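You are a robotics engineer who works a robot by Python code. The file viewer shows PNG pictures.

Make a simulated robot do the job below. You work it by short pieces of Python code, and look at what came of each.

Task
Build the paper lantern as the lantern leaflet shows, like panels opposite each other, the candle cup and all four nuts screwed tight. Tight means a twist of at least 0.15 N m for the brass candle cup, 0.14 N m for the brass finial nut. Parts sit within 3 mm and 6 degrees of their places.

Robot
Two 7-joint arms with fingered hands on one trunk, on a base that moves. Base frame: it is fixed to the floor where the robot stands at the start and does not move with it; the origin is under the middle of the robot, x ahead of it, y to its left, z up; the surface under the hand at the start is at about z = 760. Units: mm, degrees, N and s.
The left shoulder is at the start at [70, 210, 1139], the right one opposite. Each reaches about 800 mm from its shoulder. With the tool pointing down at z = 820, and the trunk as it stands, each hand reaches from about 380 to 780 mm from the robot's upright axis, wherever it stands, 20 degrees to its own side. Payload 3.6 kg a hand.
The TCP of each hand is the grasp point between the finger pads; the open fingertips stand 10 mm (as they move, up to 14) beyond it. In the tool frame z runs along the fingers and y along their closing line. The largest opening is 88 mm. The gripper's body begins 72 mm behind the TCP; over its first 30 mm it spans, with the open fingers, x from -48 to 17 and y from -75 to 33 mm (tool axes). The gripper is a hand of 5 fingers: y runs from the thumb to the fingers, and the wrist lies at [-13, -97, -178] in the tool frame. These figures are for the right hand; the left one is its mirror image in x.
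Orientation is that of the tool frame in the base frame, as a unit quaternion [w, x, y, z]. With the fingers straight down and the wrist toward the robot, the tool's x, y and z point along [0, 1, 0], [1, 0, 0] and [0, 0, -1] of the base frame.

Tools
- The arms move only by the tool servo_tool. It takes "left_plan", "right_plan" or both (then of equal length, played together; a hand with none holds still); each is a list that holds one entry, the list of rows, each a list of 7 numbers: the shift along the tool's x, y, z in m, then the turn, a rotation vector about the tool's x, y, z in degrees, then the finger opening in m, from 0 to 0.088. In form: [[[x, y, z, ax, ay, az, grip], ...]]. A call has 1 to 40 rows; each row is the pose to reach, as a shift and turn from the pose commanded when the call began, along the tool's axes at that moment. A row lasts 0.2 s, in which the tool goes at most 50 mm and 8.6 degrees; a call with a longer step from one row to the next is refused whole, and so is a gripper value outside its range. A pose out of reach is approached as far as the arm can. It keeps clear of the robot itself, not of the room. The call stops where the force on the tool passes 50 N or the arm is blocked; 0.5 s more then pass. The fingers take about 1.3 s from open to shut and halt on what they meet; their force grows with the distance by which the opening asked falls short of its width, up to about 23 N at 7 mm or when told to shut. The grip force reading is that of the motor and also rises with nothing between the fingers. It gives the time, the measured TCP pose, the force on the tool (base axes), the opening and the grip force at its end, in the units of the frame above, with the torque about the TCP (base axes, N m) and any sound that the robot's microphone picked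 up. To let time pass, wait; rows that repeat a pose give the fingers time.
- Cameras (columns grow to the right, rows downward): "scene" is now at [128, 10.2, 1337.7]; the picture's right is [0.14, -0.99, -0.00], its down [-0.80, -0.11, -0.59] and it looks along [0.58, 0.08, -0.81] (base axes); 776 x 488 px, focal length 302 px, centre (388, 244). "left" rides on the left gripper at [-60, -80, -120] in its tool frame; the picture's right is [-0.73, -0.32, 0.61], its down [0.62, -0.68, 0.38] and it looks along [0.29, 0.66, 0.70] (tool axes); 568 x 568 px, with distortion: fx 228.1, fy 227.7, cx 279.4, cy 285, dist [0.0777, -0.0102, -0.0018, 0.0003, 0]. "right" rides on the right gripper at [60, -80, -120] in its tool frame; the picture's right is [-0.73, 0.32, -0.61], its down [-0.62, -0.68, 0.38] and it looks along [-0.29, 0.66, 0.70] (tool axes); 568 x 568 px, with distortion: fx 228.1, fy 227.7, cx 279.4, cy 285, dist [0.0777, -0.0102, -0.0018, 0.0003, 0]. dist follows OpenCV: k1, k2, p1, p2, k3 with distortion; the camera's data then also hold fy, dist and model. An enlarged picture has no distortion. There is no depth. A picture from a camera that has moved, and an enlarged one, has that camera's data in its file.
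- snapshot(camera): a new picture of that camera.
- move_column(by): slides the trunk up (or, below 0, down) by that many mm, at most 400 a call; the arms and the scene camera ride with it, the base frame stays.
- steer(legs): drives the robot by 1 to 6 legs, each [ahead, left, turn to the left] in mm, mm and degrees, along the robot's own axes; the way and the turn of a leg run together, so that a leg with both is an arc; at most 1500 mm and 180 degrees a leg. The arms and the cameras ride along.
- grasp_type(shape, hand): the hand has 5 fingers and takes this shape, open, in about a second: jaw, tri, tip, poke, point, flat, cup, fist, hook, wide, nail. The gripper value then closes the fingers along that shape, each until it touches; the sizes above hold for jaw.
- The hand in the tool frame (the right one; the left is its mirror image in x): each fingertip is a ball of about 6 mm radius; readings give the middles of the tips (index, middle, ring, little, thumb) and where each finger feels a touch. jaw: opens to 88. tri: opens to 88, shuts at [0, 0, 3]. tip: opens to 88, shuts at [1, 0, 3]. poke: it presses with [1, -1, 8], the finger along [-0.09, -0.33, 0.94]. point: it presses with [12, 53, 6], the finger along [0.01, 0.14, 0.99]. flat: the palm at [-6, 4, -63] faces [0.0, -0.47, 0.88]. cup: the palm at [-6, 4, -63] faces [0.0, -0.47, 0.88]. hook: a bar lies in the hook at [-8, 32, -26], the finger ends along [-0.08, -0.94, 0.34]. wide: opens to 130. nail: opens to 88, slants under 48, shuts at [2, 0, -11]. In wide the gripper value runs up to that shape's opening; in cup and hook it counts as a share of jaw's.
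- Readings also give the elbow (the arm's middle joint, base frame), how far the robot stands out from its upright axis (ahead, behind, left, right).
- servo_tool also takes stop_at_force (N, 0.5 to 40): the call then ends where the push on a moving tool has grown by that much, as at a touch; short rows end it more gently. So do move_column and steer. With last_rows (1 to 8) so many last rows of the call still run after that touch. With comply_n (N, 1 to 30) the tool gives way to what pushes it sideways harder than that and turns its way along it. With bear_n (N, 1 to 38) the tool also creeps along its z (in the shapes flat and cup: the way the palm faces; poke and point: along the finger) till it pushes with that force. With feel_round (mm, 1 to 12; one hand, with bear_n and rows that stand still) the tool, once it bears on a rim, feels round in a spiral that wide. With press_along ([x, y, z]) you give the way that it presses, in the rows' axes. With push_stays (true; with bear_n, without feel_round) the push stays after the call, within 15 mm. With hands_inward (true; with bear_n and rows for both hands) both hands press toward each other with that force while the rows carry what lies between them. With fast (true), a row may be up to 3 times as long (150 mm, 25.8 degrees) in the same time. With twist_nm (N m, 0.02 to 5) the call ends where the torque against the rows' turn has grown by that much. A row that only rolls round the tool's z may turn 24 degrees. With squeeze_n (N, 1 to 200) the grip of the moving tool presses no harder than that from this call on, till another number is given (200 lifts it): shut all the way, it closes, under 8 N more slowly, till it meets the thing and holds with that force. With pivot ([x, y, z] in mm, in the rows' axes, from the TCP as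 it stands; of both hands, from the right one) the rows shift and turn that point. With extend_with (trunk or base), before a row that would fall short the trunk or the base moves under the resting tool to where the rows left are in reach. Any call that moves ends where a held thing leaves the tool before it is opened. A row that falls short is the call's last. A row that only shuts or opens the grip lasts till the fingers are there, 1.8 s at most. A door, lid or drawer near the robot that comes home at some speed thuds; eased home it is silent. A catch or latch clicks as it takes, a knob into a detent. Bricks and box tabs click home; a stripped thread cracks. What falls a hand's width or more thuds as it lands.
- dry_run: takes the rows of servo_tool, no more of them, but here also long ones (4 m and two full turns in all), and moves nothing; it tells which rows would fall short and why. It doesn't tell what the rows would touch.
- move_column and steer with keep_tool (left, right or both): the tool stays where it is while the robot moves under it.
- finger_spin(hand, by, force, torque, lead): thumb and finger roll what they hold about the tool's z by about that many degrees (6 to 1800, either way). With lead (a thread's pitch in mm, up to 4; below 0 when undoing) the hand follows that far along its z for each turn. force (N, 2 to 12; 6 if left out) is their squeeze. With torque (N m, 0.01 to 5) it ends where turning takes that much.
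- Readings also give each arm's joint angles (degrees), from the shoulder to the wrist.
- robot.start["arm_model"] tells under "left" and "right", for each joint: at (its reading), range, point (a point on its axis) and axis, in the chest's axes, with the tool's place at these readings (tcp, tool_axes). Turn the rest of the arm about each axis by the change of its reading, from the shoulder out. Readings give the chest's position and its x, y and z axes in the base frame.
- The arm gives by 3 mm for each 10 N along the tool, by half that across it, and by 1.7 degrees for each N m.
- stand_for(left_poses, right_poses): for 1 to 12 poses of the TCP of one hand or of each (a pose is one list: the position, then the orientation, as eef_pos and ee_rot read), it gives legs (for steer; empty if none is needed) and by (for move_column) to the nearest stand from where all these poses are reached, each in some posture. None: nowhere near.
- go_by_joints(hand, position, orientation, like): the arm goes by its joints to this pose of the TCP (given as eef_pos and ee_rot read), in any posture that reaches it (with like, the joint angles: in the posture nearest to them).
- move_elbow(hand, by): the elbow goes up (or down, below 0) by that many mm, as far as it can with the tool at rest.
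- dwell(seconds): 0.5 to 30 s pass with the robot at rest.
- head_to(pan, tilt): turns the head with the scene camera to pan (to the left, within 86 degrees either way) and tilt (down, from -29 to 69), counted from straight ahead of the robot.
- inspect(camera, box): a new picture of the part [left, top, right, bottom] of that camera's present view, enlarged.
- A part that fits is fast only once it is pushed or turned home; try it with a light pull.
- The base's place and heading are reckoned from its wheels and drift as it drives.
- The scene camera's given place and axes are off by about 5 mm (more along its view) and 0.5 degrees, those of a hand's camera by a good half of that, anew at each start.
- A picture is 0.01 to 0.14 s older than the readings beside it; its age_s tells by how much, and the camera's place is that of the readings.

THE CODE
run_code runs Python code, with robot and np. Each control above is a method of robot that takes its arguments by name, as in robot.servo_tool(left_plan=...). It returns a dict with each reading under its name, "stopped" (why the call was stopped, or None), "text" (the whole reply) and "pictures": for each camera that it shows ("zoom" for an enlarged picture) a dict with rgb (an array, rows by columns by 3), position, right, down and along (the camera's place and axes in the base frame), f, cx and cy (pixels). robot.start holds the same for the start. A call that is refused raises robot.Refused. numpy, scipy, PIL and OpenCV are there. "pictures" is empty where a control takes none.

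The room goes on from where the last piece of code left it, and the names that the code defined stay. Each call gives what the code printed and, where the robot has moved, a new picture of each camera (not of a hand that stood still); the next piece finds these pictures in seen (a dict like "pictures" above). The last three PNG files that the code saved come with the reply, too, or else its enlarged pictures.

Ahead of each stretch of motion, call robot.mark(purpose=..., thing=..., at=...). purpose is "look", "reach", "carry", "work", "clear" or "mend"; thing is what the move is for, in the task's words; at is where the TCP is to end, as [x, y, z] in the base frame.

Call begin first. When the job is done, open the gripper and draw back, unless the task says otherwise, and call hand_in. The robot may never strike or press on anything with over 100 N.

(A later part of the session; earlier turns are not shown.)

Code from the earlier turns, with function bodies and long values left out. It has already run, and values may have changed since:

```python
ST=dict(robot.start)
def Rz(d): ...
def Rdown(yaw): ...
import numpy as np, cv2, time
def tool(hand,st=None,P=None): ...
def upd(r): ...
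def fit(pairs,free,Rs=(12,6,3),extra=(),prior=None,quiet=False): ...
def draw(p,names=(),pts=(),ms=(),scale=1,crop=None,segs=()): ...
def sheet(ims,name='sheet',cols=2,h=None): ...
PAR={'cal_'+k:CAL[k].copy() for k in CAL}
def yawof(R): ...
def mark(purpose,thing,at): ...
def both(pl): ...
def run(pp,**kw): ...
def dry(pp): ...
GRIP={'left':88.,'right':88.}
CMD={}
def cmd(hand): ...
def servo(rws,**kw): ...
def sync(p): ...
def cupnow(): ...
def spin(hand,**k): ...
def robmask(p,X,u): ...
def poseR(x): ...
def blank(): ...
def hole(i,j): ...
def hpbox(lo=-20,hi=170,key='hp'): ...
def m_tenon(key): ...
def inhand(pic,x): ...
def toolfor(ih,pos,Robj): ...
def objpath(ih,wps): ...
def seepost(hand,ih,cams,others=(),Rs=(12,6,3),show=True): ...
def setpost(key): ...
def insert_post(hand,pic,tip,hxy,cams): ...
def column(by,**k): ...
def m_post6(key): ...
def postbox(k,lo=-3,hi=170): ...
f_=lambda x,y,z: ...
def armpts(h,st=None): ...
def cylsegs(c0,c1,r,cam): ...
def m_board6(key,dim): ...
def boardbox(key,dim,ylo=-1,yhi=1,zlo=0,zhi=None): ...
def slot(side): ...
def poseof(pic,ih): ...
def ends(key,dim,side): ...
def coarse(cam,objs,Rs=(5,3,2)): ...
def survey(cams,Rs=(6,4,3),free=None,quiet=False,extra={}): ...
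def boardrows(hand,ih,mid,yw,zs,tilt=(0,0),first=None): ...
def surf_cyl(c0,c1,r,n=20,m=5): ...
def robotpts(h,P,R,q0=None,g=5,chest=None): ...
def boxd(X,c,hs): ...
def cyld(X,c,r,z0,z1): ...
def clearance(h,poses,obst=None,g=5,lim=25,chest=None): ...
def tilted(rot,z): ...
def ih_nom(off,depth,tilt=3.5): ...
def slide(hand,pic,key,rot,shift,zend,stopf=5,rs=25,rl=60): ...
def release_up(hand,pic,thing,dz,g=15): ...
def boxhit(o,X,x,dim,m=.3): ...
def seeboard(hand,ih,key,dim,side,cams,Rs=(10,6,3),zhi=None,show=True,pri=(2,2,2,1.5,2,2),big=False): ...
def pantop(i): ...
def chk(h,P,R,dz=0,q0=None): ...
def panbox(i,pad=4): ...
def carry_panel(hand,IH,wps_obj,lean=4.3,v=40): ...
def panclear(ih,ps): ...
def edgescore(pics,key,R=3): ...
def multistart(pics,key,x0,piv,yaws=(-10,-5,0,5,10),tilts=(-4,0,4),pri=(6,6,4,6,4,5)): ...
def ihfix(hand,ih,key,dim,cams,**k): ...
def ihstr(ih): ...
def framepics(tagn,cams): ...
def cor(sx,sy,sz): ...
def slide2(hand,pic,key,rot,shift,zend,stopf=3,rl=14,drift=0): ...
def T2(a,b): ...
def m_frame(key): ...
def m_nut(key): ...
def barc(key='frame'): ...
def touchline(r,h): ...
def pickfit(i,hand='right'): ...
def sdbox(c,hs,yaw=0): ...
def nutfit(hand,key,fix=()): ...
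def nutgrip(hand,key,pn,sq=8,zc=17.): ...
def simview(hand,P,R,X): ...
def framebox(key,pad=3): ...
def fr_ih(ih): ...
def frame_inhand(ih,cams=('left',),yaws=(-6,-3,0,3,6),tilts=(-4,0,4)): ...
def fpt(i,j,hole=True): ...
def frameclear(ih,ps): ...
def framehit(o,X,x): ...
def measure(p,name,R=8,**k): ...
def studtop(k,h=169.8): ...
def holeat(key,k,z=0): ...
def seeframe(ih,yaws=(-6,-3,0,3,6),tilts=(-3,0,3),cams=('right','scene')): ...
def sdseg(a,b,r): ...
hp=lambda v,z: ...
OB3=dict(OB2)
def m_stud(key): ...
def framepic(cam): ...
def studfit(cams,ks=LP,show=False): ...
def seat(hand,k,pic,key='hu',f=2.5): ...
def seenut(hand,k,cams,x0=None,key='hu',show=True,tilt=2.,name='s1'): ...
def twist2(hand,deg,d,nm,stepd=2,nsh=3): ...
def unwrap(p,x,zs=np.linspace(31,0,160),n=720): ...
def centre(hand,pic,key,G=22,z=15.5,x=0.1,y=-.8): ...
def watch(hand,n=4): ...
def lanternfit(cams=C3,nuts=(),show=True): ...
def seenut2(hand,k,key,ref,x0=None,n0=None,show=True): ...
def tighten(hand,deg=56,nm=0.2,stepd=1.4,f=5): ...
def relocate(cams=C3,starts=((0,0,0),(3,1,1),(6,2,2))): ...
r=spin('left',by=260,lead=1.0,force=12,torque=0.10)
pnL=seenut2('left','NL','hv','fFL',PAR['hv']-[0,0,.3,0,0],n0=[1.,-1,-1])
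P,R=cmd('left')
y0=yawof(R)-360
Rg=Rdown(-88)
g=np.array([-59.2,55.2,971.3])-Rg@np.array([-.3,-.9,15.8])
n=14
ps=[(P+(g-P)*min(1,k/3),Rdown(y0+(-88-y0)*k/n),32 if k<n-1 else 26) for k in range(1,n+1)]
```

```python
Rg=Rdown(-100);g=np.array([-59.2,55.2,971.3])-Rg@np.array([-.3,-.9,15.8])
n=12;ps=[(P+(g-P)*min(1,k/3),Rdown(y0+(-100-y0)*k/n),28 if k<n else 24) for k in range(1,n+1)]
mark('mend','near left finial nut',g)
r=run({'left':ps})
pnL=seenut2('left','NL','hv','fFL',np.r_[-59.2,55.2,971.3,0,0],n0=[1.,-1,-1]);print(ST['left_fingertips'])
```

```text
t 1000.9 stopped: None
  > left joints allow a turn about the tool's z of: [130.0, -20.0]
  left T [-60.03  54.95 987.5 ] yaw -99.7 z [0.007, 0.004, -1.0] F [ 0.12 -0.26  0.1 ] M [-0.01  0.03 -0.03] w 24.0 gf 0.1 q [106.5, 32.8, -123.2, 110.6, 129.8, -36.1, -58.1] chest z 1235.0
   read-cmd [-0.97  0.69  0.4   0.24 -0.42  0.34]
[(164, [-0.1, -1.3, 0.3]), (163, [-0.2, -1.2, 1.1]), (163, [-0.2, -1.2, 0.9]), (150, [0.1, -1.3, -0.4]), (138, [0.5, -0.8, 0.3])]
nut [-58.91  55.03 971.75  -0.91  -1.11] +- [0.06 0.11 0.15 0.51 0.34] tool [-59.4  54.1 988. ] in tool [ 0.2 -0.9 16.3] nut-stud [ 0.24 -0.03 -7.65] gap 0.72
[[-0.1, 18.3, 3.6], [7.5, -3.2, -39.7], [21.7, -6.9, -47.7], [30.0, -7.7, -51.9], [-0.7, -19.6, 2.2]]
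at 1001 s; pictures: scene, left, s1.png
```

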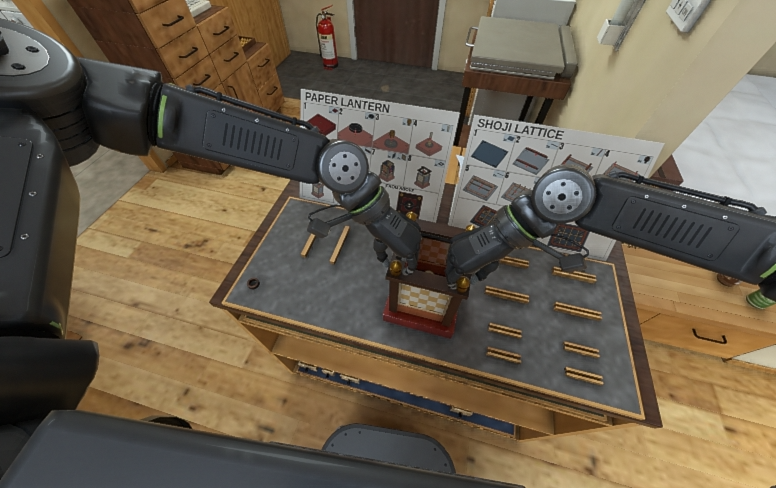

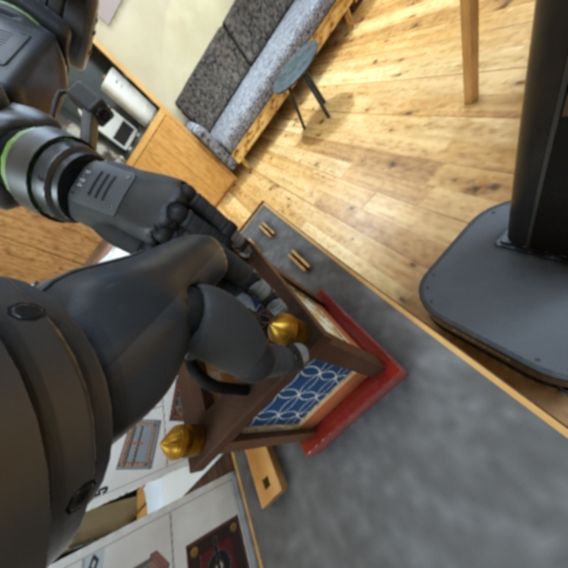

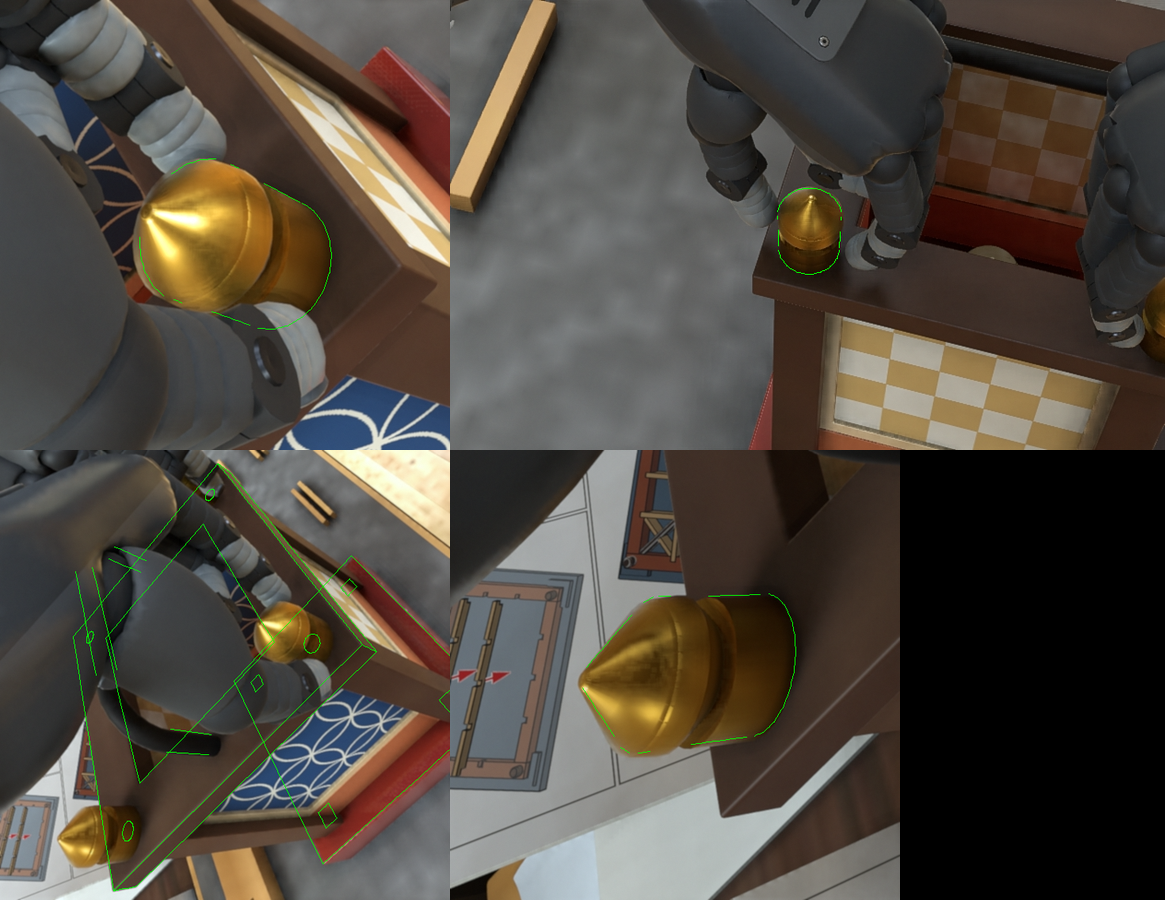

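```python
def sidef(hand):
    F=Rz(-19.41)@np.array(ST[hand+'_wrist_force']);return tool(hand)[1].T@F
def pulls(hand,maxdeg,goal=.185,step=12,sq=200,shift=(0,0,0)):
    P,R=cmd(hand);P=P+R@np.array(shift,float)
    ps=([(P,R,GRIP[hand])] if np.any(shift) else [])+[(P,R,0)]*2
    run({hand:ps},squeeze_n=sq);sep=lambda:ST[hand+'_fingertips'][0][1]-ST[hand+'_fingertips'][4][1]
    s0=sep();tot=0;M=0;log=[]
    while tot<maxdeg-1:
        d=min(step,maxdeg-tot);n=int(np.ceil(d/2));y0=yawof(tool(hand)[1])
        r=servo({hand:[[0,0,0,0,0,float(d*k/n),0.] for k in range(1,n+1)]},twist_nm=max(.05,goal+.025-M))
        tot+=(y0-yawof(tool(hand)[1])+180)%360-180;M=ST[hand+'_moment'][2];f=sidef(hand);ft=ST[hand+'_fingertips']
        log.append('turned %.0f M %.2f side %s sep %.1f idx %s th %s'%(tot,M,f.round(1),sep(),ft[0],ft[4]))
        if abs(f[0])>3.5 or sep()<s0-3.:
            log.append('DRIFT');break
        if M>=goal:
            r=upd(robot.dwell(seconds=0.5));M2=ST[hand+'_moment'][2];log.append('hold M %.2f F %s'%(M2,ST[hand+'_mean force']))
            if (M+M2)/2>=goal-.005:log.append('TIGHT');break
            M=M2
    P,R=cmd(hand);run({hand:[(P,R,26)]});print('\n'.join(log));return log
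P,R=cmd('right');mark('work','near left finial nut',tool('left')[0])
r=run({'right':[(P,R,0)]*2},squeeze_n=9)
log=pulls('left',48,shift=(.7,0,.6))
```

```text
t 1002.5 stopped: None
  > left_mean force: [0.04, 0.06, -0.18]
  > right_mean force: [-1.04, 0.34, 0.11]
  > right_touch: [[-1.8, 10.1, 3.8], -, -, -, [-1.5, -9.4, 1.6]]
  > right joints allow a turn about the tool's z of: [210.0, -140.0]
  right T [-59.77 -60.69 987.5 ] yaw 117.9 z [0.002, 0.006, -1.0] F [-2.31  1.56  0.3 ] M [0.04 0.02 0.03] w 13.1 gf 8.6 q [81.6, 50.1, -92.7, 115.1, 110.7, -59.2, -54.8] chest z 1234.2
   read-cmd [-0.25  0.69  0.56  0.35 -0.09 -0.14]
t 1004.4 stopped: None
  > left_mean force: [0.19, -0.82, 0.95]
  > left_touch: [[-1.1, 9.1, 3.6], -, -, -, [0.1, -10.9, -0.2]]
  > right_mean force: [-2.46, 0.81, 0.47]
  > right_touch: [[-1.3, 10.2, 3.4], -, -, -, [-1.1, -10.0, 2.6]]
  > left joints allow a turn about the tool's z of: [130.0, -20.0]
  left T [-59.78  54.75 987.6 ] yaw -99.7 z [0.005, -0.005, -1.0] F [-0.05 -1.04  1.5 ] M [-0.26  0.03 -0.04] w 12.3 gf 23.4 q [106.1, 32.9, -122.8, 110.3, 130.1, -36.4, -58.6] chest z 1234.2
   read-cmd [-1.41  0.61  1.1  -0.31 -0.27  0.34]
t 1006.1 stopped: None
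  > left_touch: [[-1.3, 9.3, 4.1], -, -, -, [-3.1, -11.2, 1.0]]
  > right_touch: [[-0.5, 9.8, 3.6], -, -, -, [-0.7, -9.7, 1.6]]
  > left joints allow a turn about the tool's z of: [110.0, -40.0]
  left T [-58.21  54.09 987.5 ] yaw -111.6 z [0.004, -0.001, -1.0] F [ 1.54 -1.93  0.8 ] M [-0.21  0.04  0.05] w 12.4 gf 23.3 q [101.8, 31.6, -117.5, 105.2, 132.3, -47.1, -70.0] chest z 1234.2
   read-cmd [ 0.16 -0.05  1.   -0.08 -0.21  0.41]
t 1007.9 stopped: None
  > left_touch: [[-1.2, 9.7, 3.5], -, -, -, [-3.1, -11.8, 0.1]]
  > right_touch: [[0.0, 10.2, 3.9], -, -, -, [-2.0, -9.4, 0.3]]
  > left joints allow a turn about the tool's z of: [100.0, -50.0]
  left T [-58.14  54.28 987.9 ] yaw -123.4 z [0.004, -0.002, -1.0] F [ 1.42 -1.99  1.1 ] M [-0.29  0.08  0.15] w 11.3 gf 23.3 q [98.8, 29.3, -113.7, 100.5, 133.3, -56.8, -80.4] chest z 1234.2
   read-cmd [ 0.23  0.14  1.4  -0.1  -0.2   0.58]
t 1009.6 stopped: None
  > left_touch: [[-0.7, 9.3, 2.9], -, -, -, [-2.1, -10.5, 1.2]]
  > right_touch: [[-0.6, 10.0, 3.4], -, -, -, [0.5, -9.6, 1.1]]
  > left joints allow a turn about the tool's z of: [90.0, -60.0]
  left T [-58.48  55.14 987.9 ] yaw -135.4 z [0.006, -0.006, -1.0] F [-0.07 -0.5   2.  ] M [-0.2   0.17  0.17] w 11.3 gf 22.1 q [97.6, 26.1, -112.4, 96.2, 134.6, -64.9, -90.6] chest z 1234.7
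   read-cmd [-0.1   1.    1.4  -0.34 -0.32  0.59]
t 1011.4 stopped: None
  > left_touch: [[-1.2, 9.4, 3.6], -, -, -, [-1.5, -10.0, -0.2]]
  > right_touch: [[-0.8, 10.7, 4.4], -, -, -, [-0.1, -10.4, 0.8]]
  > left joints allow a turn about the tool's z of: [80.0, -70.0]
  left T [-58.38  55.11 987.8 ] yaw -147.4 z [0.001, -0.006, -1.0] F [-3.3   0.85  4.6 ] M [-0.15  0.21  0.21] w 11.4 gf 23.1 q [96.8, 22.2, -111.8, 91.8, 135.2, -72.9, -100.2] chest z 1234.6
   read-cmd [-0.01  0.97  1.3  -0.32 -0.04  0.55]
t 1014.4 stopped: None
  > left_mean force: [0.04, 0.13, 0.04]
  > right_mean force: [-2.39, 0.67, -0.02]
  > right_touch: [[-0.9, 9.8, 4.6], -, -, -, [0.8, -9.5, 0.7]]
  > left joints allow a turn about the tool's z of: [80.0, -70.0]
  left T [-58.42  54.7  988.3 ] yaw -147.1 z [-0.01, -0.01, -1.0] F [-0.6  -0.21 -0.9 ] M [-0.01 -0.01  0.  ] w 28.2 gf 0.0 q [96.8, 22.3, -111.7, 91.7, 135.6, -73.1, -100.0] chest z 1234.6
   read-cmd [-0.05  0.56  1.8  -0.55  0.59  0.91]
turned 12 M 0.05 side [ 2.2  1.2 -0.8] sep 24.2 idx [-1.2, 10.2, 3.2] th [-2.9, -14.0, 2.4]
turned 24 M 0.15 side [ 2.3  0.9 -1.1] sep 23.4 idx [-1.2, 10.2, 3.2] th [-3.9, -13.2, 3.1]
turned 36 M 0.17 side [ 0.3  0.4 -2. ] sep 23.1 idx [-1.2, 10.2, 3.0] th [-2.7, -12.9, 2.1]
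turned 48 M 0.21 side [-2.5  2.3 -4.6] sep 23.1 idx [-1.2, 10.2, 3.0] th [-2.7, -12.9, 2.1]
hold M 0.21 F [-2.62, -0.16, 4.56]
TIGHT
at 1014 s; pictures: scene, right, left
```

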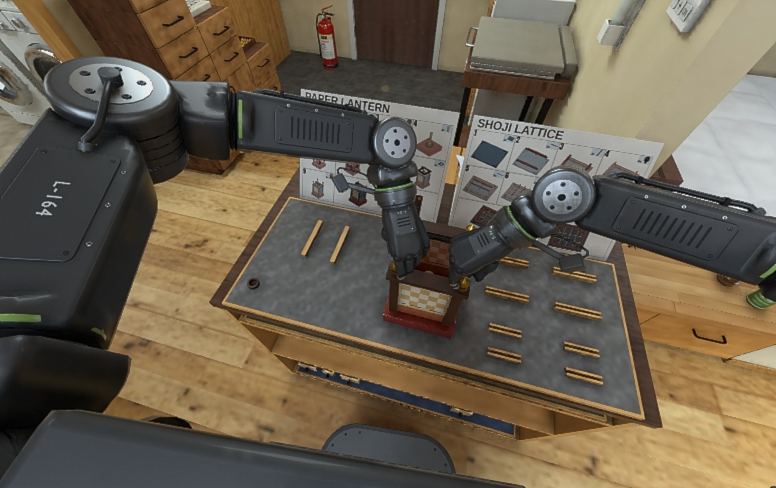

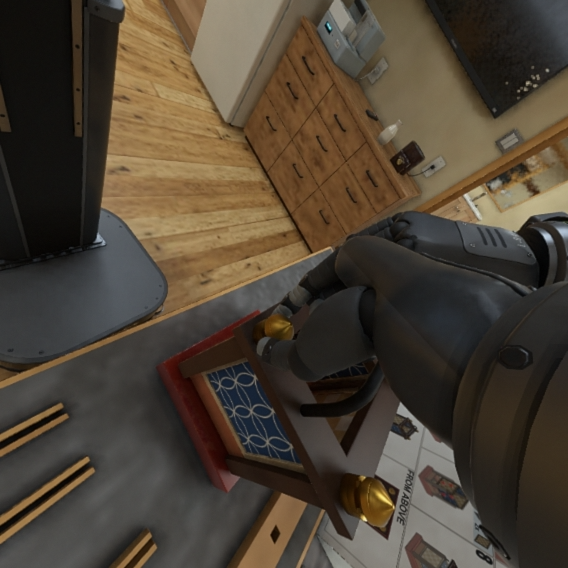

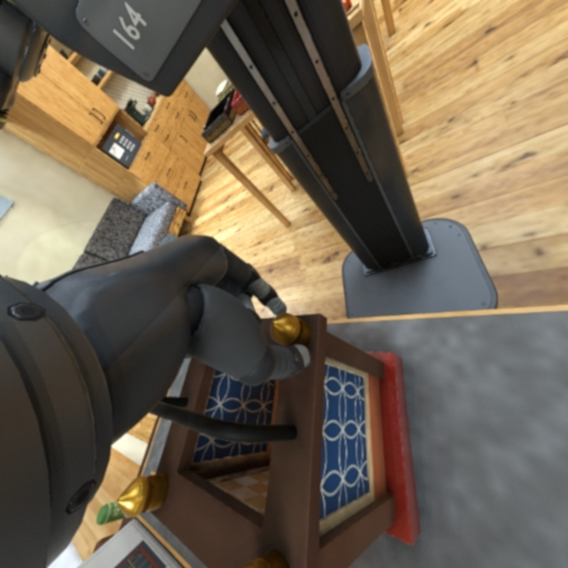

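```python
P,R=cmd('right');mark('work','near right finial nut',P)
r=run({'right':[(P,R,24)]})
pnR=seenut2('right','NR','hu','fFR',np.r_[-59.3,-62.3,971.5,0,0],n0=[-.1,-1,.8],show=False)
pnL=seenut2('left','NL','hv','fFL',np.r_[-59.1,55.1,971.5,0,0],n0=[.5,-1,0],show=False)
print(ST['right_fingertips'],ST['left_fingertips'])
sheet([draw(pnL[c_],['hv']) for c_ in pnL]+[draw(pnR[c_],['hu']) for c_ in pnR],'s1',cols=2,h=420)
```

```text
t 1016.1 stopped: None
  > left_mean force: [-0.11, 0.07, -0.05]
  > right_mean force: [-0.88, 0.05, -0.11]
  > right joints allow a turn about the tool's z of: [210.0, -110.0]
  right T [-59.39 -60.82 988.4 ] yaw 117.8 z [0.004, 0.004, -1.0] F [ 0.61  0.53 -0.7 ] M [-0.   -0.01 -0.01] w 23.7 gf 0.0 q [81.6, 50.1, -92.8, 115.1, 110.6, -59.2, -54.7] chest z 1235.2
   read-cmd [ 0.12  0.56  1.46  0.25 -0.21 -0.24]
[(168, [0.4, 0.7, -0.1]), (158, [0.0, -0.3, 0.0]), (155, [0.1, -0.2, 0.0]), (128, [-0.3, -0.4, -0.0]), (107, [0.9, -0.9, 0.6])]
nut [-59.25 -62.06 971.68  -1.08  -0.05] +- [0.05 0.1  0.11 0.38 0.29] tool [-59.6 -62.  987.3] in tool [-0.3 -0.3 15.6] nut-stud [ 0.71  0.09 -7.72] gap 0.65
[(177, [-0.9, -0.4, -0.4]), (174, [-1.0, -0.5, -0.3]), (162, [-0.8, -0.6, -0.4]), (145, [-0.5, -0.8, -0.2]), (142, [-0.4, -0.8, -0.2])]
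nut [-57.77  57.95 975.35  -0.51   0.06] +- [0.08 0.11 0.16 0.54 0.37] tool [-59.1  54.1 987.9] in tool [-2.5 -3.4 12.5] nut-stud [ 1.39  2.89 -4.05] gap 4.31
[[-0.5, 18.4, 3.5], [-6.8, -4.0, -40.9], [-20.0, -6.6, -47.5], [-31.5, -7.1, -52.7], [-0.2, -19.2, 2.1]] [[-1.2, 18.8, 3.2], [7.0, -2.9, -39.7], [21.1, -6.3, -45.4], [29.8, -7.3, -51.0], [0.4, -20.2, 2.0]]
at 1016 s; pictures: scene, right, s1.png
```

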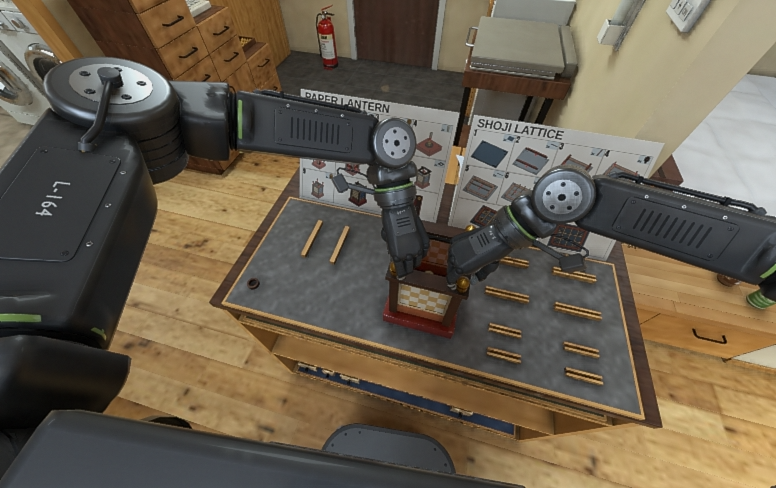

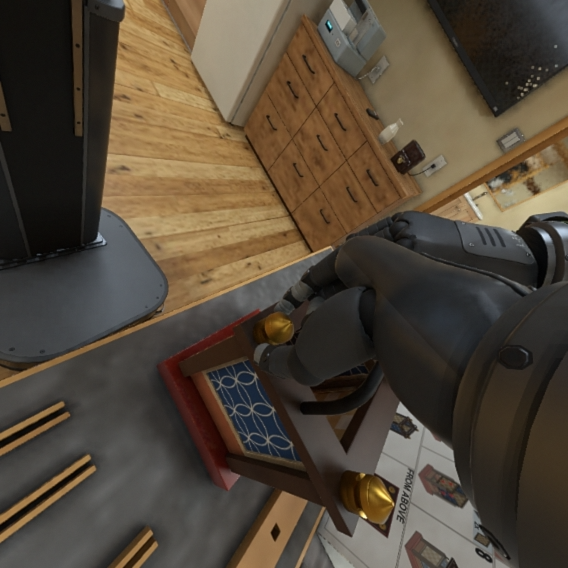

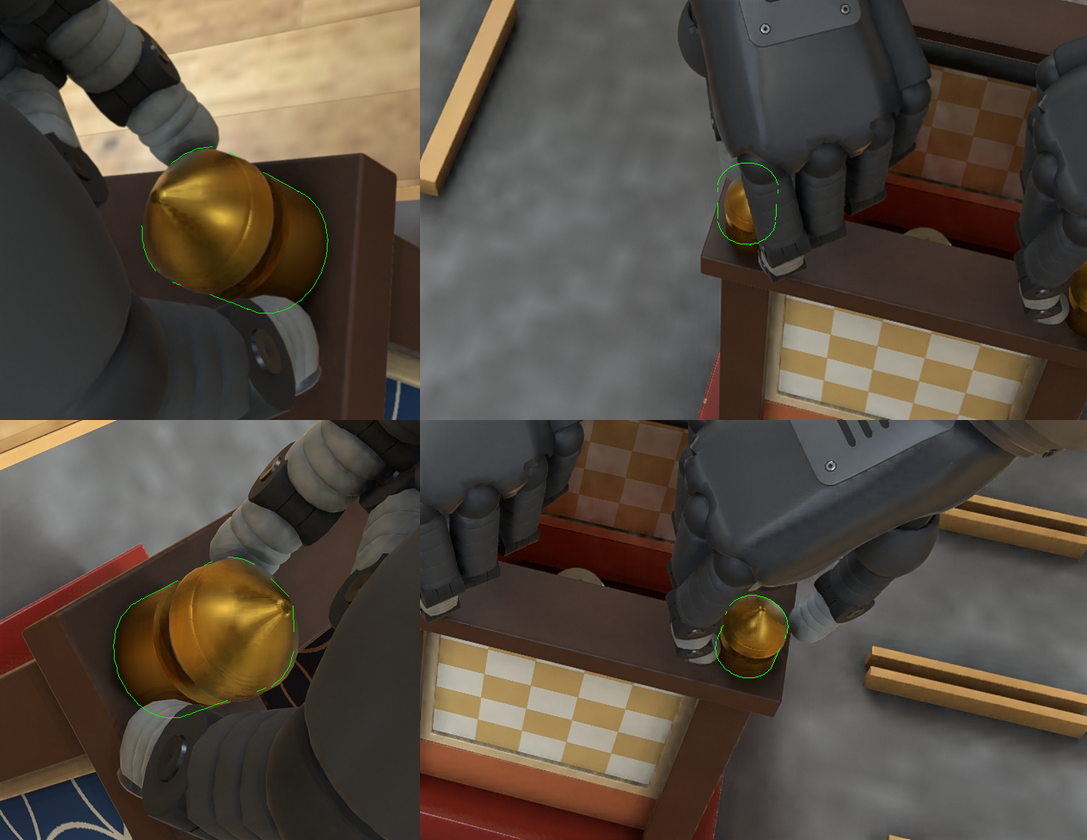

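```python
PAR['hv']=np.array([-59.1,55.1,971.5,0,0])
P,R=cmd('left')
r=run({'left':[(P,R,0)]*2},squeeze_n=10)
log=pulls('right',36,shift=(-1.1,0,0))
```

```text
t 1017.9 stopped: None
  > left_mean force: [0.62, 0.26, 0.07]
  > left_touch: [[-1.1, 10.0, 2.0], -, -, -, [0.6, -9.8, 1.6]]
  > right_mean force: [0.3, -0.1, 0.25]
  > left joints allow a turn about the tool's z of: [80.0, -70.0]
  left T [-58.13  54.91 987.5 ] yaw -147.1 z [-0.01, -0.01, -1.0] F [ 0.84 -0.93 -0.4 ] M [ 0.03 -0.02  0.02] w 17.7 gf 9.6 q [96.7, 22.4, -111.8, 91.8, 135.5, -73.0, -100.0] chest z 1235.2
   read-cmd [ 0.24  0.77  1.   -0.55  0.59  0.91]
t 1019.7 stopped: None
  > left_mean force: [1.57, 0.19, 0.12]
  > left_touch: [[-1.2, 9.8, 1.5], -, -, -, [-0.8, -10.5, 2.0]]
  > right_mean force: [-2.31, 0.37, 1.12]
  > right_touch: [[-0.2, 10.1, 2.7], -, -, -, [-0.4, -9.6, 1.1]]
  > right joints allow a turn about the tool's z of: [210.0, -110.0]
  right T [-60.22 -61.38 987.8 ] yaw 117.9 z [0.001, 0.008, -1.0] F [-3.34  0.76  1.9 ] M [0.15 0.14 0.02] w 13.1 gf 22.5 q [81.4, 50.0, -92.7, 115.0, 110.8, -59.1, -54.9] chest z 1235.2
   read-cmd [-1.68 -0.51  0.86  0.47 -0.08 -0.09]
t 1021.6 stopped: None
  > left_touch: [[-1.2, 9.9, 2.1], -, -, -, [-0.3, -10.3, 1.9]]
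  > right_touch: [[2.0, 9.9, 2.8], -, -, -, [-0.8, -9.2, 0.2]]
  > right joints allow a turn about the tool's z of: [190.0, -120.0]
  right T [-60.   -61.35 988.  ] yaw 106.2 z [-0.002, 0.01, -1.0] F [-2.08  2.22  2.  ] M [0.22 0.08 0.09] w 12.1 gf 23.0 q [81.7, 53.0, -93.6, 119.4, 104.0, -52.9, -40.9] chest z 1235.2
   read-cmd [-1.46 -0.49  1.06  0.58  0.1   0.22]
t 1023.3 stopped: None
  > left_touch: [[-0.9, 9.7, 1.7], -, -, -, [0.2, -10.1, 2.1]]
  > right_touch: [[0.9, 9.8, 3.5], -, -, -, [0.0, -9.6, 1.0]]
  > right joints allow a turn about the tool's z of: [180.0, -130.0]
  right T [-59.39 -60.82 986.9 ] yaw 94.5 z [0.001, 0.006, -1.0] F [-2.17  0.77  2.2 ] M [0.19 0.03 0.15] w 12.0 gf 23.7 q [82.2, 55.2, -94.8, 123.7, 94.5, -48.0, -24.3] chest z 1235.2
   read-cmd [-0.85  0.04 -0.04  0.34 -0.05  0.49]
t 1025.0 stopped: None
  > left_touch: [[-0.6, 10.3, 2.3], -, -, -, [0.3, -9.6, 1.5]]
  > right_touch: [[1.2, 10.0, 3.7], -, -, -, [-0.3, -10.4, 0.1]]
  > right joints allow a turn about the tool's z of: [170.0, -140.0]
  right T [-59.12 -61.24 987.  ] yaw 82.1 z [0.004, 0.007, -1.0] F [-0.66  1.72  0.  ] M [ 0.25 -0.01  0.18] w 12.0 gf 22.8 q [84.2, 57.0, -97.5, 128.7, 81.2, -45.0, -3.0] chest z 1233.2
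   read-cmd [-0.57 -0.38  0.06  0.42 -0.22  0.06]
t 1026.5 stopped: None
  > left_mean force: [0.91, 0.53, -0.14]
  > left_touch: [[-0.7, 10.1, 2.0], -, -, -, [0.0, -9.5, 1.6]]
  > right_mean force: [-0.76, 0.8, -0.17]
  > right joints allow a turn about the tool's z of: [170.0, -140.0]
  right T [-56.94 -61.69 987.1 ] yaw 82.0 z [0.005, 0.003, -1.0] F [ 0.12 -0.26  0.4 ] M [-0.01 -0.01 -0.01] w 27.7 gf 0.0 q [84.2, 57.0, -97.5, 128.7, 81.2, -45.2, -2.9] chest z 1233.2
   read-cmd [ 1.6  -0.83  0.16  0.17 -0.28 -0.05]
turned 12 M 0.09 side [ 1.4  2.7 -2. ] sep 23.4 idx [2.1, 10.7, 3.0] th [-1.1, -12.7, 1.7]
turned 23 M 0.15 side [ 2.1  0.9 -2.2] sep 23.6 idx [0.6, 10.9, 2.8] th [-1.1, -12.7, 1.7]
turned 36 M 0.18 side [0.9 1.6 0. ] sep 24.6 idx [0.6, 10.9, 2.8] th [-0.3, -13.7, 1.5]
at 1026 s; pictures: scene, right, left
```

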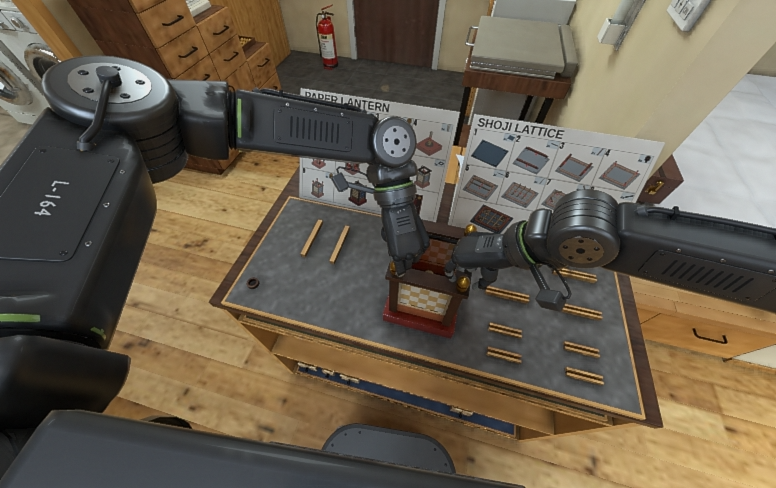

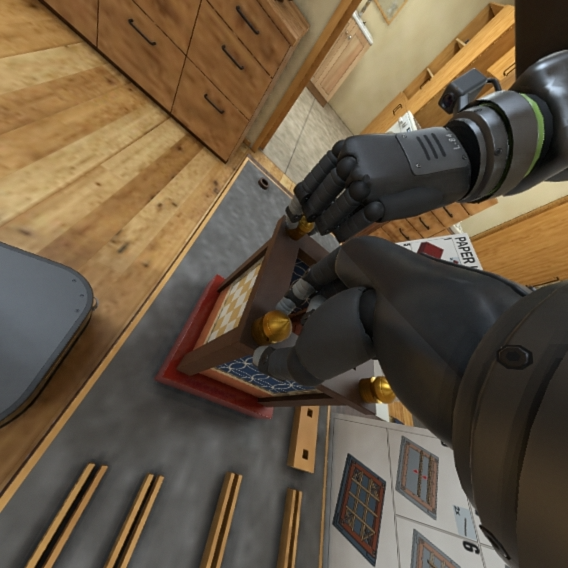

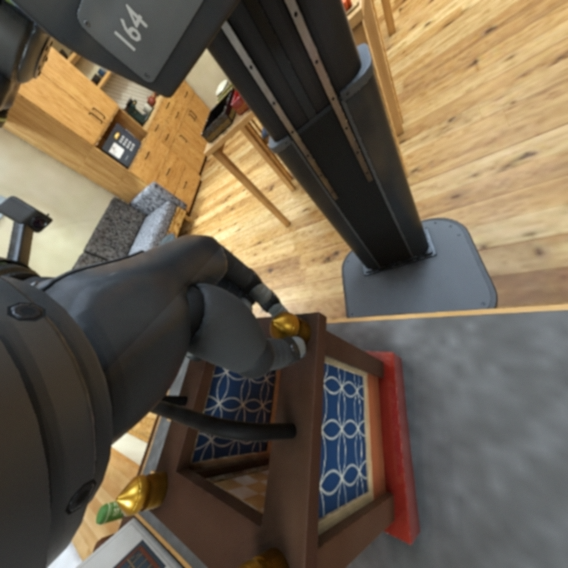

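```python
P,R=cmd('right');y0=yawof(R)
ps=[(P,Rdown(y0+(114-y0)*k/4),26) for k in range(1,5)]
r=run({'right':ps})
pnR=seenut2('right','NR','hu','fFR',np.r_[-59.3,-62.2,971.5,0,0],n0=[0,0,.3],show=False)
print(ST['right_fingertips'])
sheet([draw(pnR[c_],['hu']) for c_ in pnR],'s1',cols=2,h=420)
```

```text
t 1028.0 stopped: None
  > left_touch: [[-1.2, 9.6, 2.6], -, -, -, [0.3, -9.7, 2.6]]
  > right joints allow a turn about the tool's z of: [200.0, -110.0]
  right T [-57.18 -61.18 987.1 ] yaw 113.9 z [-0.002, -0.0, -1.0] F [-0.57  0.2  -0.2 ] M [ 0.01 -0.01  0.  ] w 27.7 gf 0.1 q [82.6, 50.9, -94.1, 116.3, 109.3, -56.7, -50.7] chest z 1234.7
   read-cmd [ 1.36 -0.32  0.16 -0.    0.11 -0.1 ]
[(174, [1.0, 0.3, 0.0]), (174, [0.9, 0.3, -0.0]), (173, [1.0, 0.3, 0.0]), (131, [0.2, 0.2, 0.5]), (117, [0.7, 0.2, -1.0])]
nut [-59.08 -62.34 971.38  -1.91   0.15] +- [0.05 0.1  0.11 0.36 0.28] tool [-58.6 -61.7 987.3] in tool [ 0.7 -0.5 15.9] nut-stud [ 0.88 -0.19 -8.02] gap 0.35
[[0.4, 19.2, 3.9], [-6.5, -2.4, -40.0], [-21.2, -6.7, -46.7], [-30.2, -6.4, -52.2], [0.2, -19.5, 1.7]]
at 1028 s; pictures: scene, right, s1.png
```

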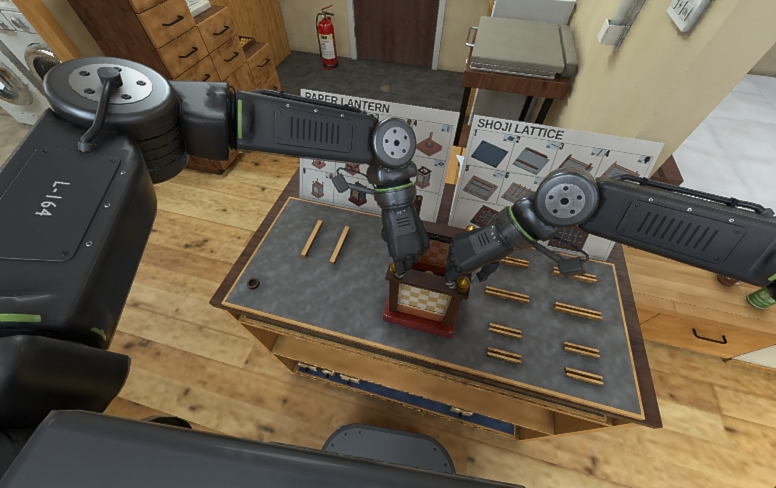

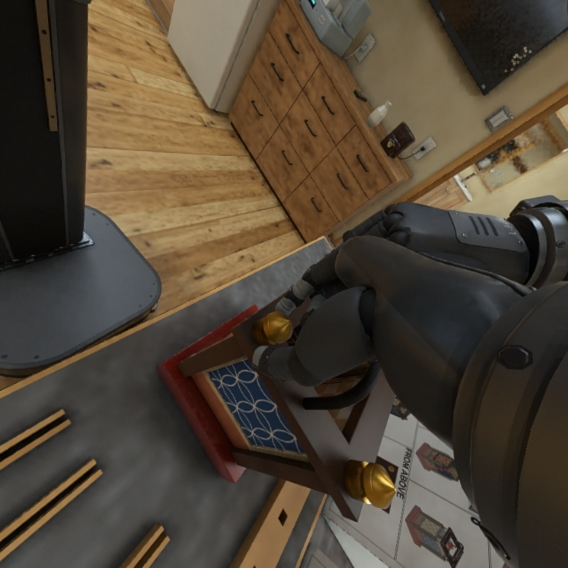

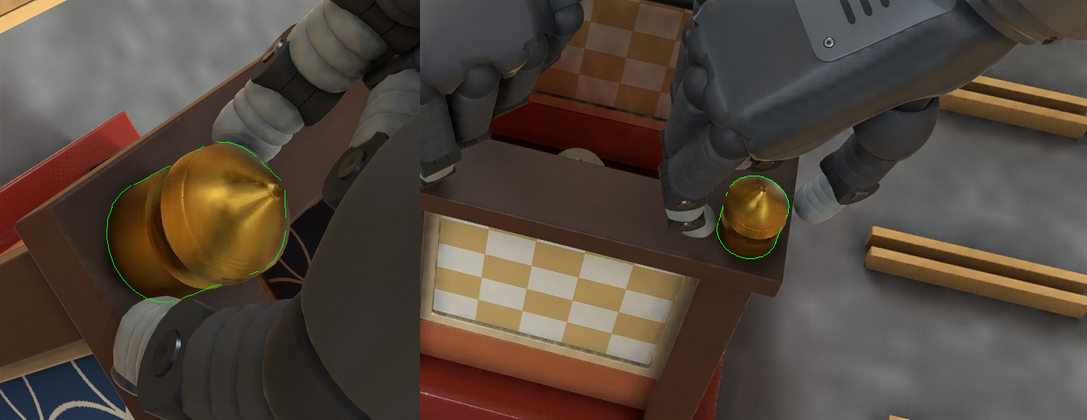

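```python
log=pulls('right',32,goal=.185,step=11)
```

```text
t 1029.9 stopped: None
  > left_mean force: [0.93, 0.69, 0.04]
  > left_touch: [[-1.0, 9.8, 1.5], -, -, -, [-0.1, -9.8, 2.3]]
  > right_mean force: [0.07, 0.39, 0.18]
  > right_touch: [[0.6, 11.5, 3.4], -, -, -, [-0.1, -9.2, 0.6]]
  > right joints allow a turn about the tool's z of: [200.0, -110.0]
  right T [-56.77 -61.22 986.8 ] yaw 113.8 z [-0.0, 0.006, -1.0] F [1.32 1.02 0.1 ] M [ 0.13  0.05 -0.04] w 13.4 gf 23.1 q [82.5, 51.0, -94.1, 116.2, 109.4, -56.6, -50.9] chest z 1234.6
   read-cmd [ 1.77 -0.36 -0.14  0.34  0.01 -0.2 ]
t 1031.8 stopped: None
  > left_touch: [[-1.0, 10.0, 2.0], -, -, -, [0.3, -10.3, 2.1]]
  > right_touch: [[1.1, 9.9, 2.9], -, -, -, [-2.1, -9.0, 0.1]]
  > right joints allow a turn about the tool's z of: [190.0, -120.0]
  right T [-58.21 -61.99 986.7 ] yaw 102.9 z [0.0, 0.008, -1.0] F [-0.15 -1.33  0.7 ] M [0.09 0.04 0.07] w 12.9 gf 23.1 q [82.9, 53.8, -95.2, 120.8, 102.0, -50.6, -36.7] chest z 1234.7
   read-cmd [ 0.33 -1.12 -0.24  0.46 -0.03 -0.12]
t 1034.0 stopped: stopped in row 5 (right hand): the torque grew by the amount asked; the commanded pose is now the measured one
  > left_touch: [[-1.4, 9.8, 1.8], -, -, -, [-0.2, -9.7, 2.5]]
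  > right_touch: [[1.1, 11.0, 3.4], -, -, -, [-0.1, -8.8, 0.9]]
  > right joints allow a turn about the tool's z of: [180.0, -130.0]
  > stopped in row 5 (right hand): the torque grew by the amount asked; the commanded pose is now the measured one
  right T [-58.05 -61.83 987.1 ] yaw 95.5 z [-0.004, 0.015, -1.0] F [2.04 0.66 0.1 ] M [0.15 0.07 0.15] w 12.7 gf 23.4 q [83.0, 55.4, -95.8, 123.4, 96.2, -47.5, -26.5] chest z 1234.7
t 1036.3 stopped: None
  > left_touch: [[-1.3, 10.3, 3.0], -, -, -, [0.5, -9.4, 2.4]]
  > right_touch: [[0.5, 10.4, 3.1], -, -, -, [-0.3, -8.7, 0.1]]
  > right joints allow a turn about the tool's z of: [170.0, -140.0]
  right T [-58.41 -62.23 987.2 ] yaw 84.8 z [-0.004, 0.011, -1.0] F [1.52 1.9  3.1 ] M [0.19 0.03 0.21] w 12.6 gf 22.9 q [83.2, 56.9, -96.6, 127.5, 84.8, -45.4, -8.5] chest z 1234.7
   read-cmd [-0.36 -0.4   0.1  -0.2  -0.03  0.29]
t 1038.5 stopped: None
  > left_mean force: [0.72, 0.65, 0.3]
  > left_touch: [[-1.1, 10.6, 2.8], -, -, -, [0.0, -10.3, 2.3]]
  > right_mean force: [0.51, 0.73, 0.82]
  > right joints allow a turn about the tool's z of: [170.0, -140.0]
  right T [-59.19 -62.06 987.6 ] yaw 84.5 z [-0.002, 0.0, -1.0] F [ 0.72 -0.36  0.6 ] M [-0.01 -0.03  0.02] w 27.4 gf 0.1 q [83.4, 56.7, -96.7, 127.6, 84.2, -45.7, -7.5] chest z 1234.7
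   read-cmd [-1.14 -0.23  0.5  -0.81 -0.13 -0.06]
turned 11 M 0.07 side [ 0.4 -1.3 -0.7] sep 25.7 idx [1.3, 13.2, 2.8] th [-1.8, -12.5, 2.1]
turned 18 M 0.15 side [-2.1  0.5 -0.1] sep 23.1 idx [0.5, 11.1, 2.3] th [-1.4, -12.0, 1.9]
turned 29 M 0.21 side [-1.3  2.1 -3.1] sep 22.8 idx [0.5, 11.1, 2.3] th [-0.1, -11.7, 1.8]
hold M 0.20 F [1.09, 1.64, 1.83]
TIGHT
at 1039 s; pictures: scene, right
```

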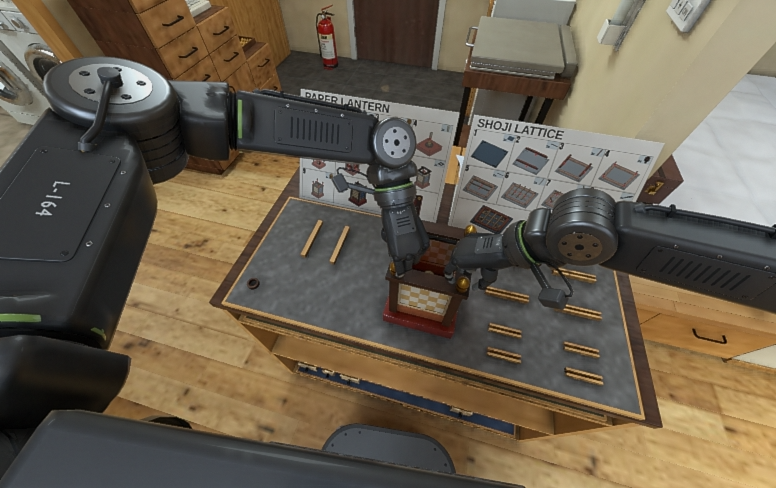

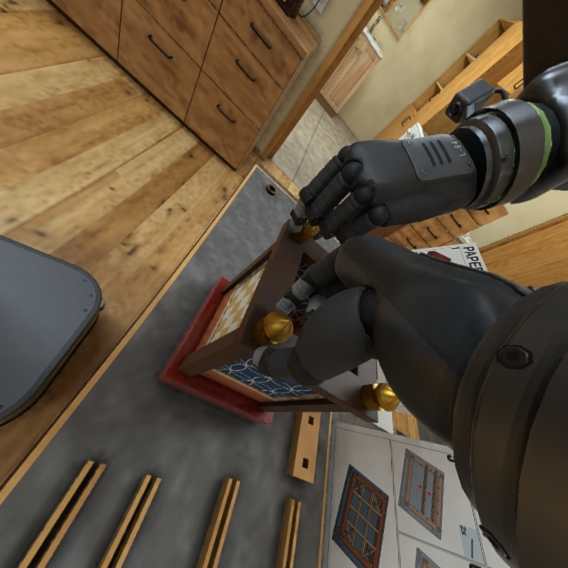

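```python
OB3['nNL']=sdseg([-59.1,55.1,975],[-59.1,55.1,993],10);OB3['nNR']=sdseg([-59.2,-62.2,975],[-59.2,-62.2,993],10)
for h in('left','right'):CMD[h]=tool(h)
Pl,Rl=cmd('left');Pr,Rr=cmd('right');GRIP['left']=34;GRIP['right']=34
pp=both({'left':([(Pl+[0,0,42],-147,36),([-58,130,1036],-125,50),([-40,255,975],-95,80)],dict(v=28,w=7)),
         'right':([(Pr+[0,0,42],85,36),([-58,-135,1036],87,50),([-40,-260,975],92,80)],dict(v=28,w=7))})
pp={'left':[(Pl,Rl,34)]+pp['left'],'right':[(Pr,Rr,34)]+pp['right']}
for h in pp:
    print([(p[0].round().tolist(),round(yawof(p[1])),round(p[2])) for p in pp[h]])
    clearance(h,[(p[0],p[1]) for p in pp[h][1:6]],OB3,g=36,lim=15);clearance(h,[(p[0],p[1]) for p in pp[h][6:]],OB3,g=70,lim=25)
d_=dry(pp)
```

```text
[([-59.0, 55.0, 987.0], -147, 34), ([-59.0, 55.0, 996.0], -147, 34), ([-59.0, 56.0, 1018.0], -147, 36), ([-58.0, 69.0, 1030.0], -143, 39), ([-58.0, 91.0, 1032.0], -137, 43), ([-58.0, 113.0, 1034.0], -130, 47), ([-57.0, 135.0, 1032.0], -124, 51), ([-54.0, 158.0, 1023.0], -118, 57), ([-51.0, 180.0, 1011.0], -113, 62), ([-47.0, 203.0, 1000.0], -107, 68), ([-44.0, 226.0, 989.0], -102, 73), ([-41.0, 247.0, 979.0], -97, 78), ([-40.0, 255.0, 975.0], -95, 80)]
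ik [ 104.   36. -113.  100.  138.  -70.  -90.] 0.0 {'fingers-nNL': 8, 'thumb-nNL': 10}
ik [ 102.   59. -121.   99.  133.  -58.  -83.] 0.1 {}
[([-59.0, -62.0, 988.0], 84, 34), ([-59.0, -62.0, 996.0], 85, 34), ([-59.0, -63.0, 1017.0], 85, 35), ([-59.0, -76.0, 1030.0], 85, 38), ([-59.0, -99.0, 1033.0], 86, 43), ([-58.0, -123.0, 1034.0], 87, 48), ([-56.0, -146.0, 1030.0], 87, 53), ([-53.0, -168.0, 1020.0], 88, 58), ([-50.0, -190.0, 1009.0], 89, 63), ([-47.0, -211.0, 999.0], 90, 68), ([-44.0, -233.0, 988.0], 91, 73), ([-41.0, -253.0, 979.0], 92, 78), ([-40.0, -260.0, 975.0], 92, 80)]
ik [ 88.  69. -92. 129. 101. -53. -24.] 0.0 {'fingers-nNR': 9, 'thumb-nNR': 9, 'fingers-bar': 11}
ik [ 81.  83. -96. 115. 117. -58. -66.] 0.1 {}
dry: every row is in reach
left fingertips at the last pose, as now bent (base frame): [[334.0, 211.0, 972.0], [338.0, 227.0, 1023.0], [351.0, 233.0, 1029.0], [360.0, 236.0, 1033.0], [328.0, 237.0, 973.0]]
right fingertips at the last pose, as now bent (base frame): [[496.0, -243.0, 971.0], [510.0, -261.0, 1014.0], [524.0, -258.0, 1021.0], [533.0, -257.0, 1028.0], [510.0, -280.0, 972.0]]
at 1039 s; pictures: scene
```

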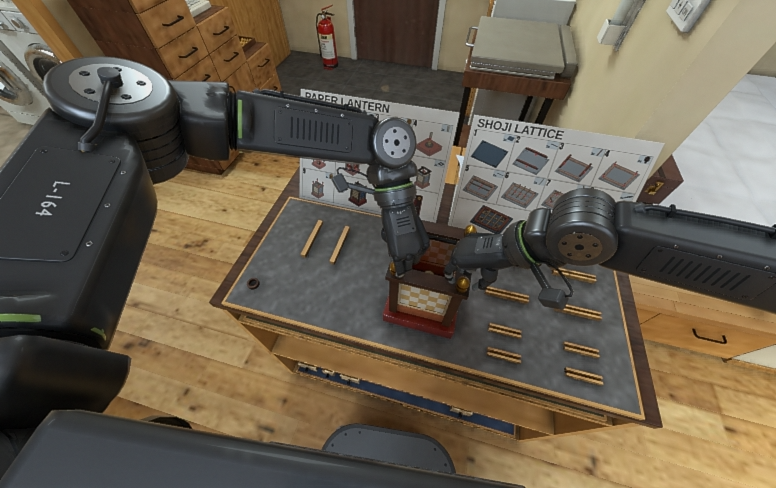

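```python
pp=both({'left':([(Pl+[0,0,42],-147,36),([-45,130,1036],-125,50),([55,255,965],-90,80)],dict(v=30,w=7)),
         'right':([(Pr+[0,0,42],85,36),([-45,-135,1036],87,50),([55,-260,965],90,80)],dict(v=30,w=7))})
pp={'left':[(Pl,Rl,34)]+pp['left'],'right':[(Pr,Rr,34)]+pp['right']}
for h in pp:clearance(h,[(p[0],p[1]) for p in pp[h][5:]],OB3,g=70,lim=25)
mark('clear','paper lantern',[55,-260,965])
r=run(pp)
```

```text
ik [  95.   44. -116.   73.  140.  -62.  -88.] 0.2 {}
ik [ 80.  69. -93.  92. 122. -62. -72.] 0.2 {}
t 1042.8 stopped: None
  > left joints allow a turn about the tool's z of: [30.0, -50.0]
  > right joints allow a turn about the tool's z of: [180.0, -60.0]
  left T [ 53.85 254.88 966.2 ] yaw -90.1 z [0.003, -0.007, -1.0] F [ 0.12 -0.26  0.2 ] M [0.   0.01 0.01] w 79.9 gf 0.0 q [94.4, 44.9, -114.9, 74.6, 139.3, -61.8, -87.0] chest z 1234.5
  right T [  51.91 -259.46  965.3 ] yaw 89.8 z [0.003, 0.008, -1.0] F [ 0.07 -1.3   0.1 ] M [ 0.    0.   -0.02] w 79.4 gf 0.1 q [79.0, 69.5, -92.3, 93.1, 121.4, -61.0, -71.7] chest z 1234.5
   read-cmd [-1.15 -0.12  1.2  -0.38 -0.17 -0.08]
   read-cmd [-3.09  0.54  0.3   0.43 -0.19 -0.19]
at 1043 s; pictures: scene, right, left
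```

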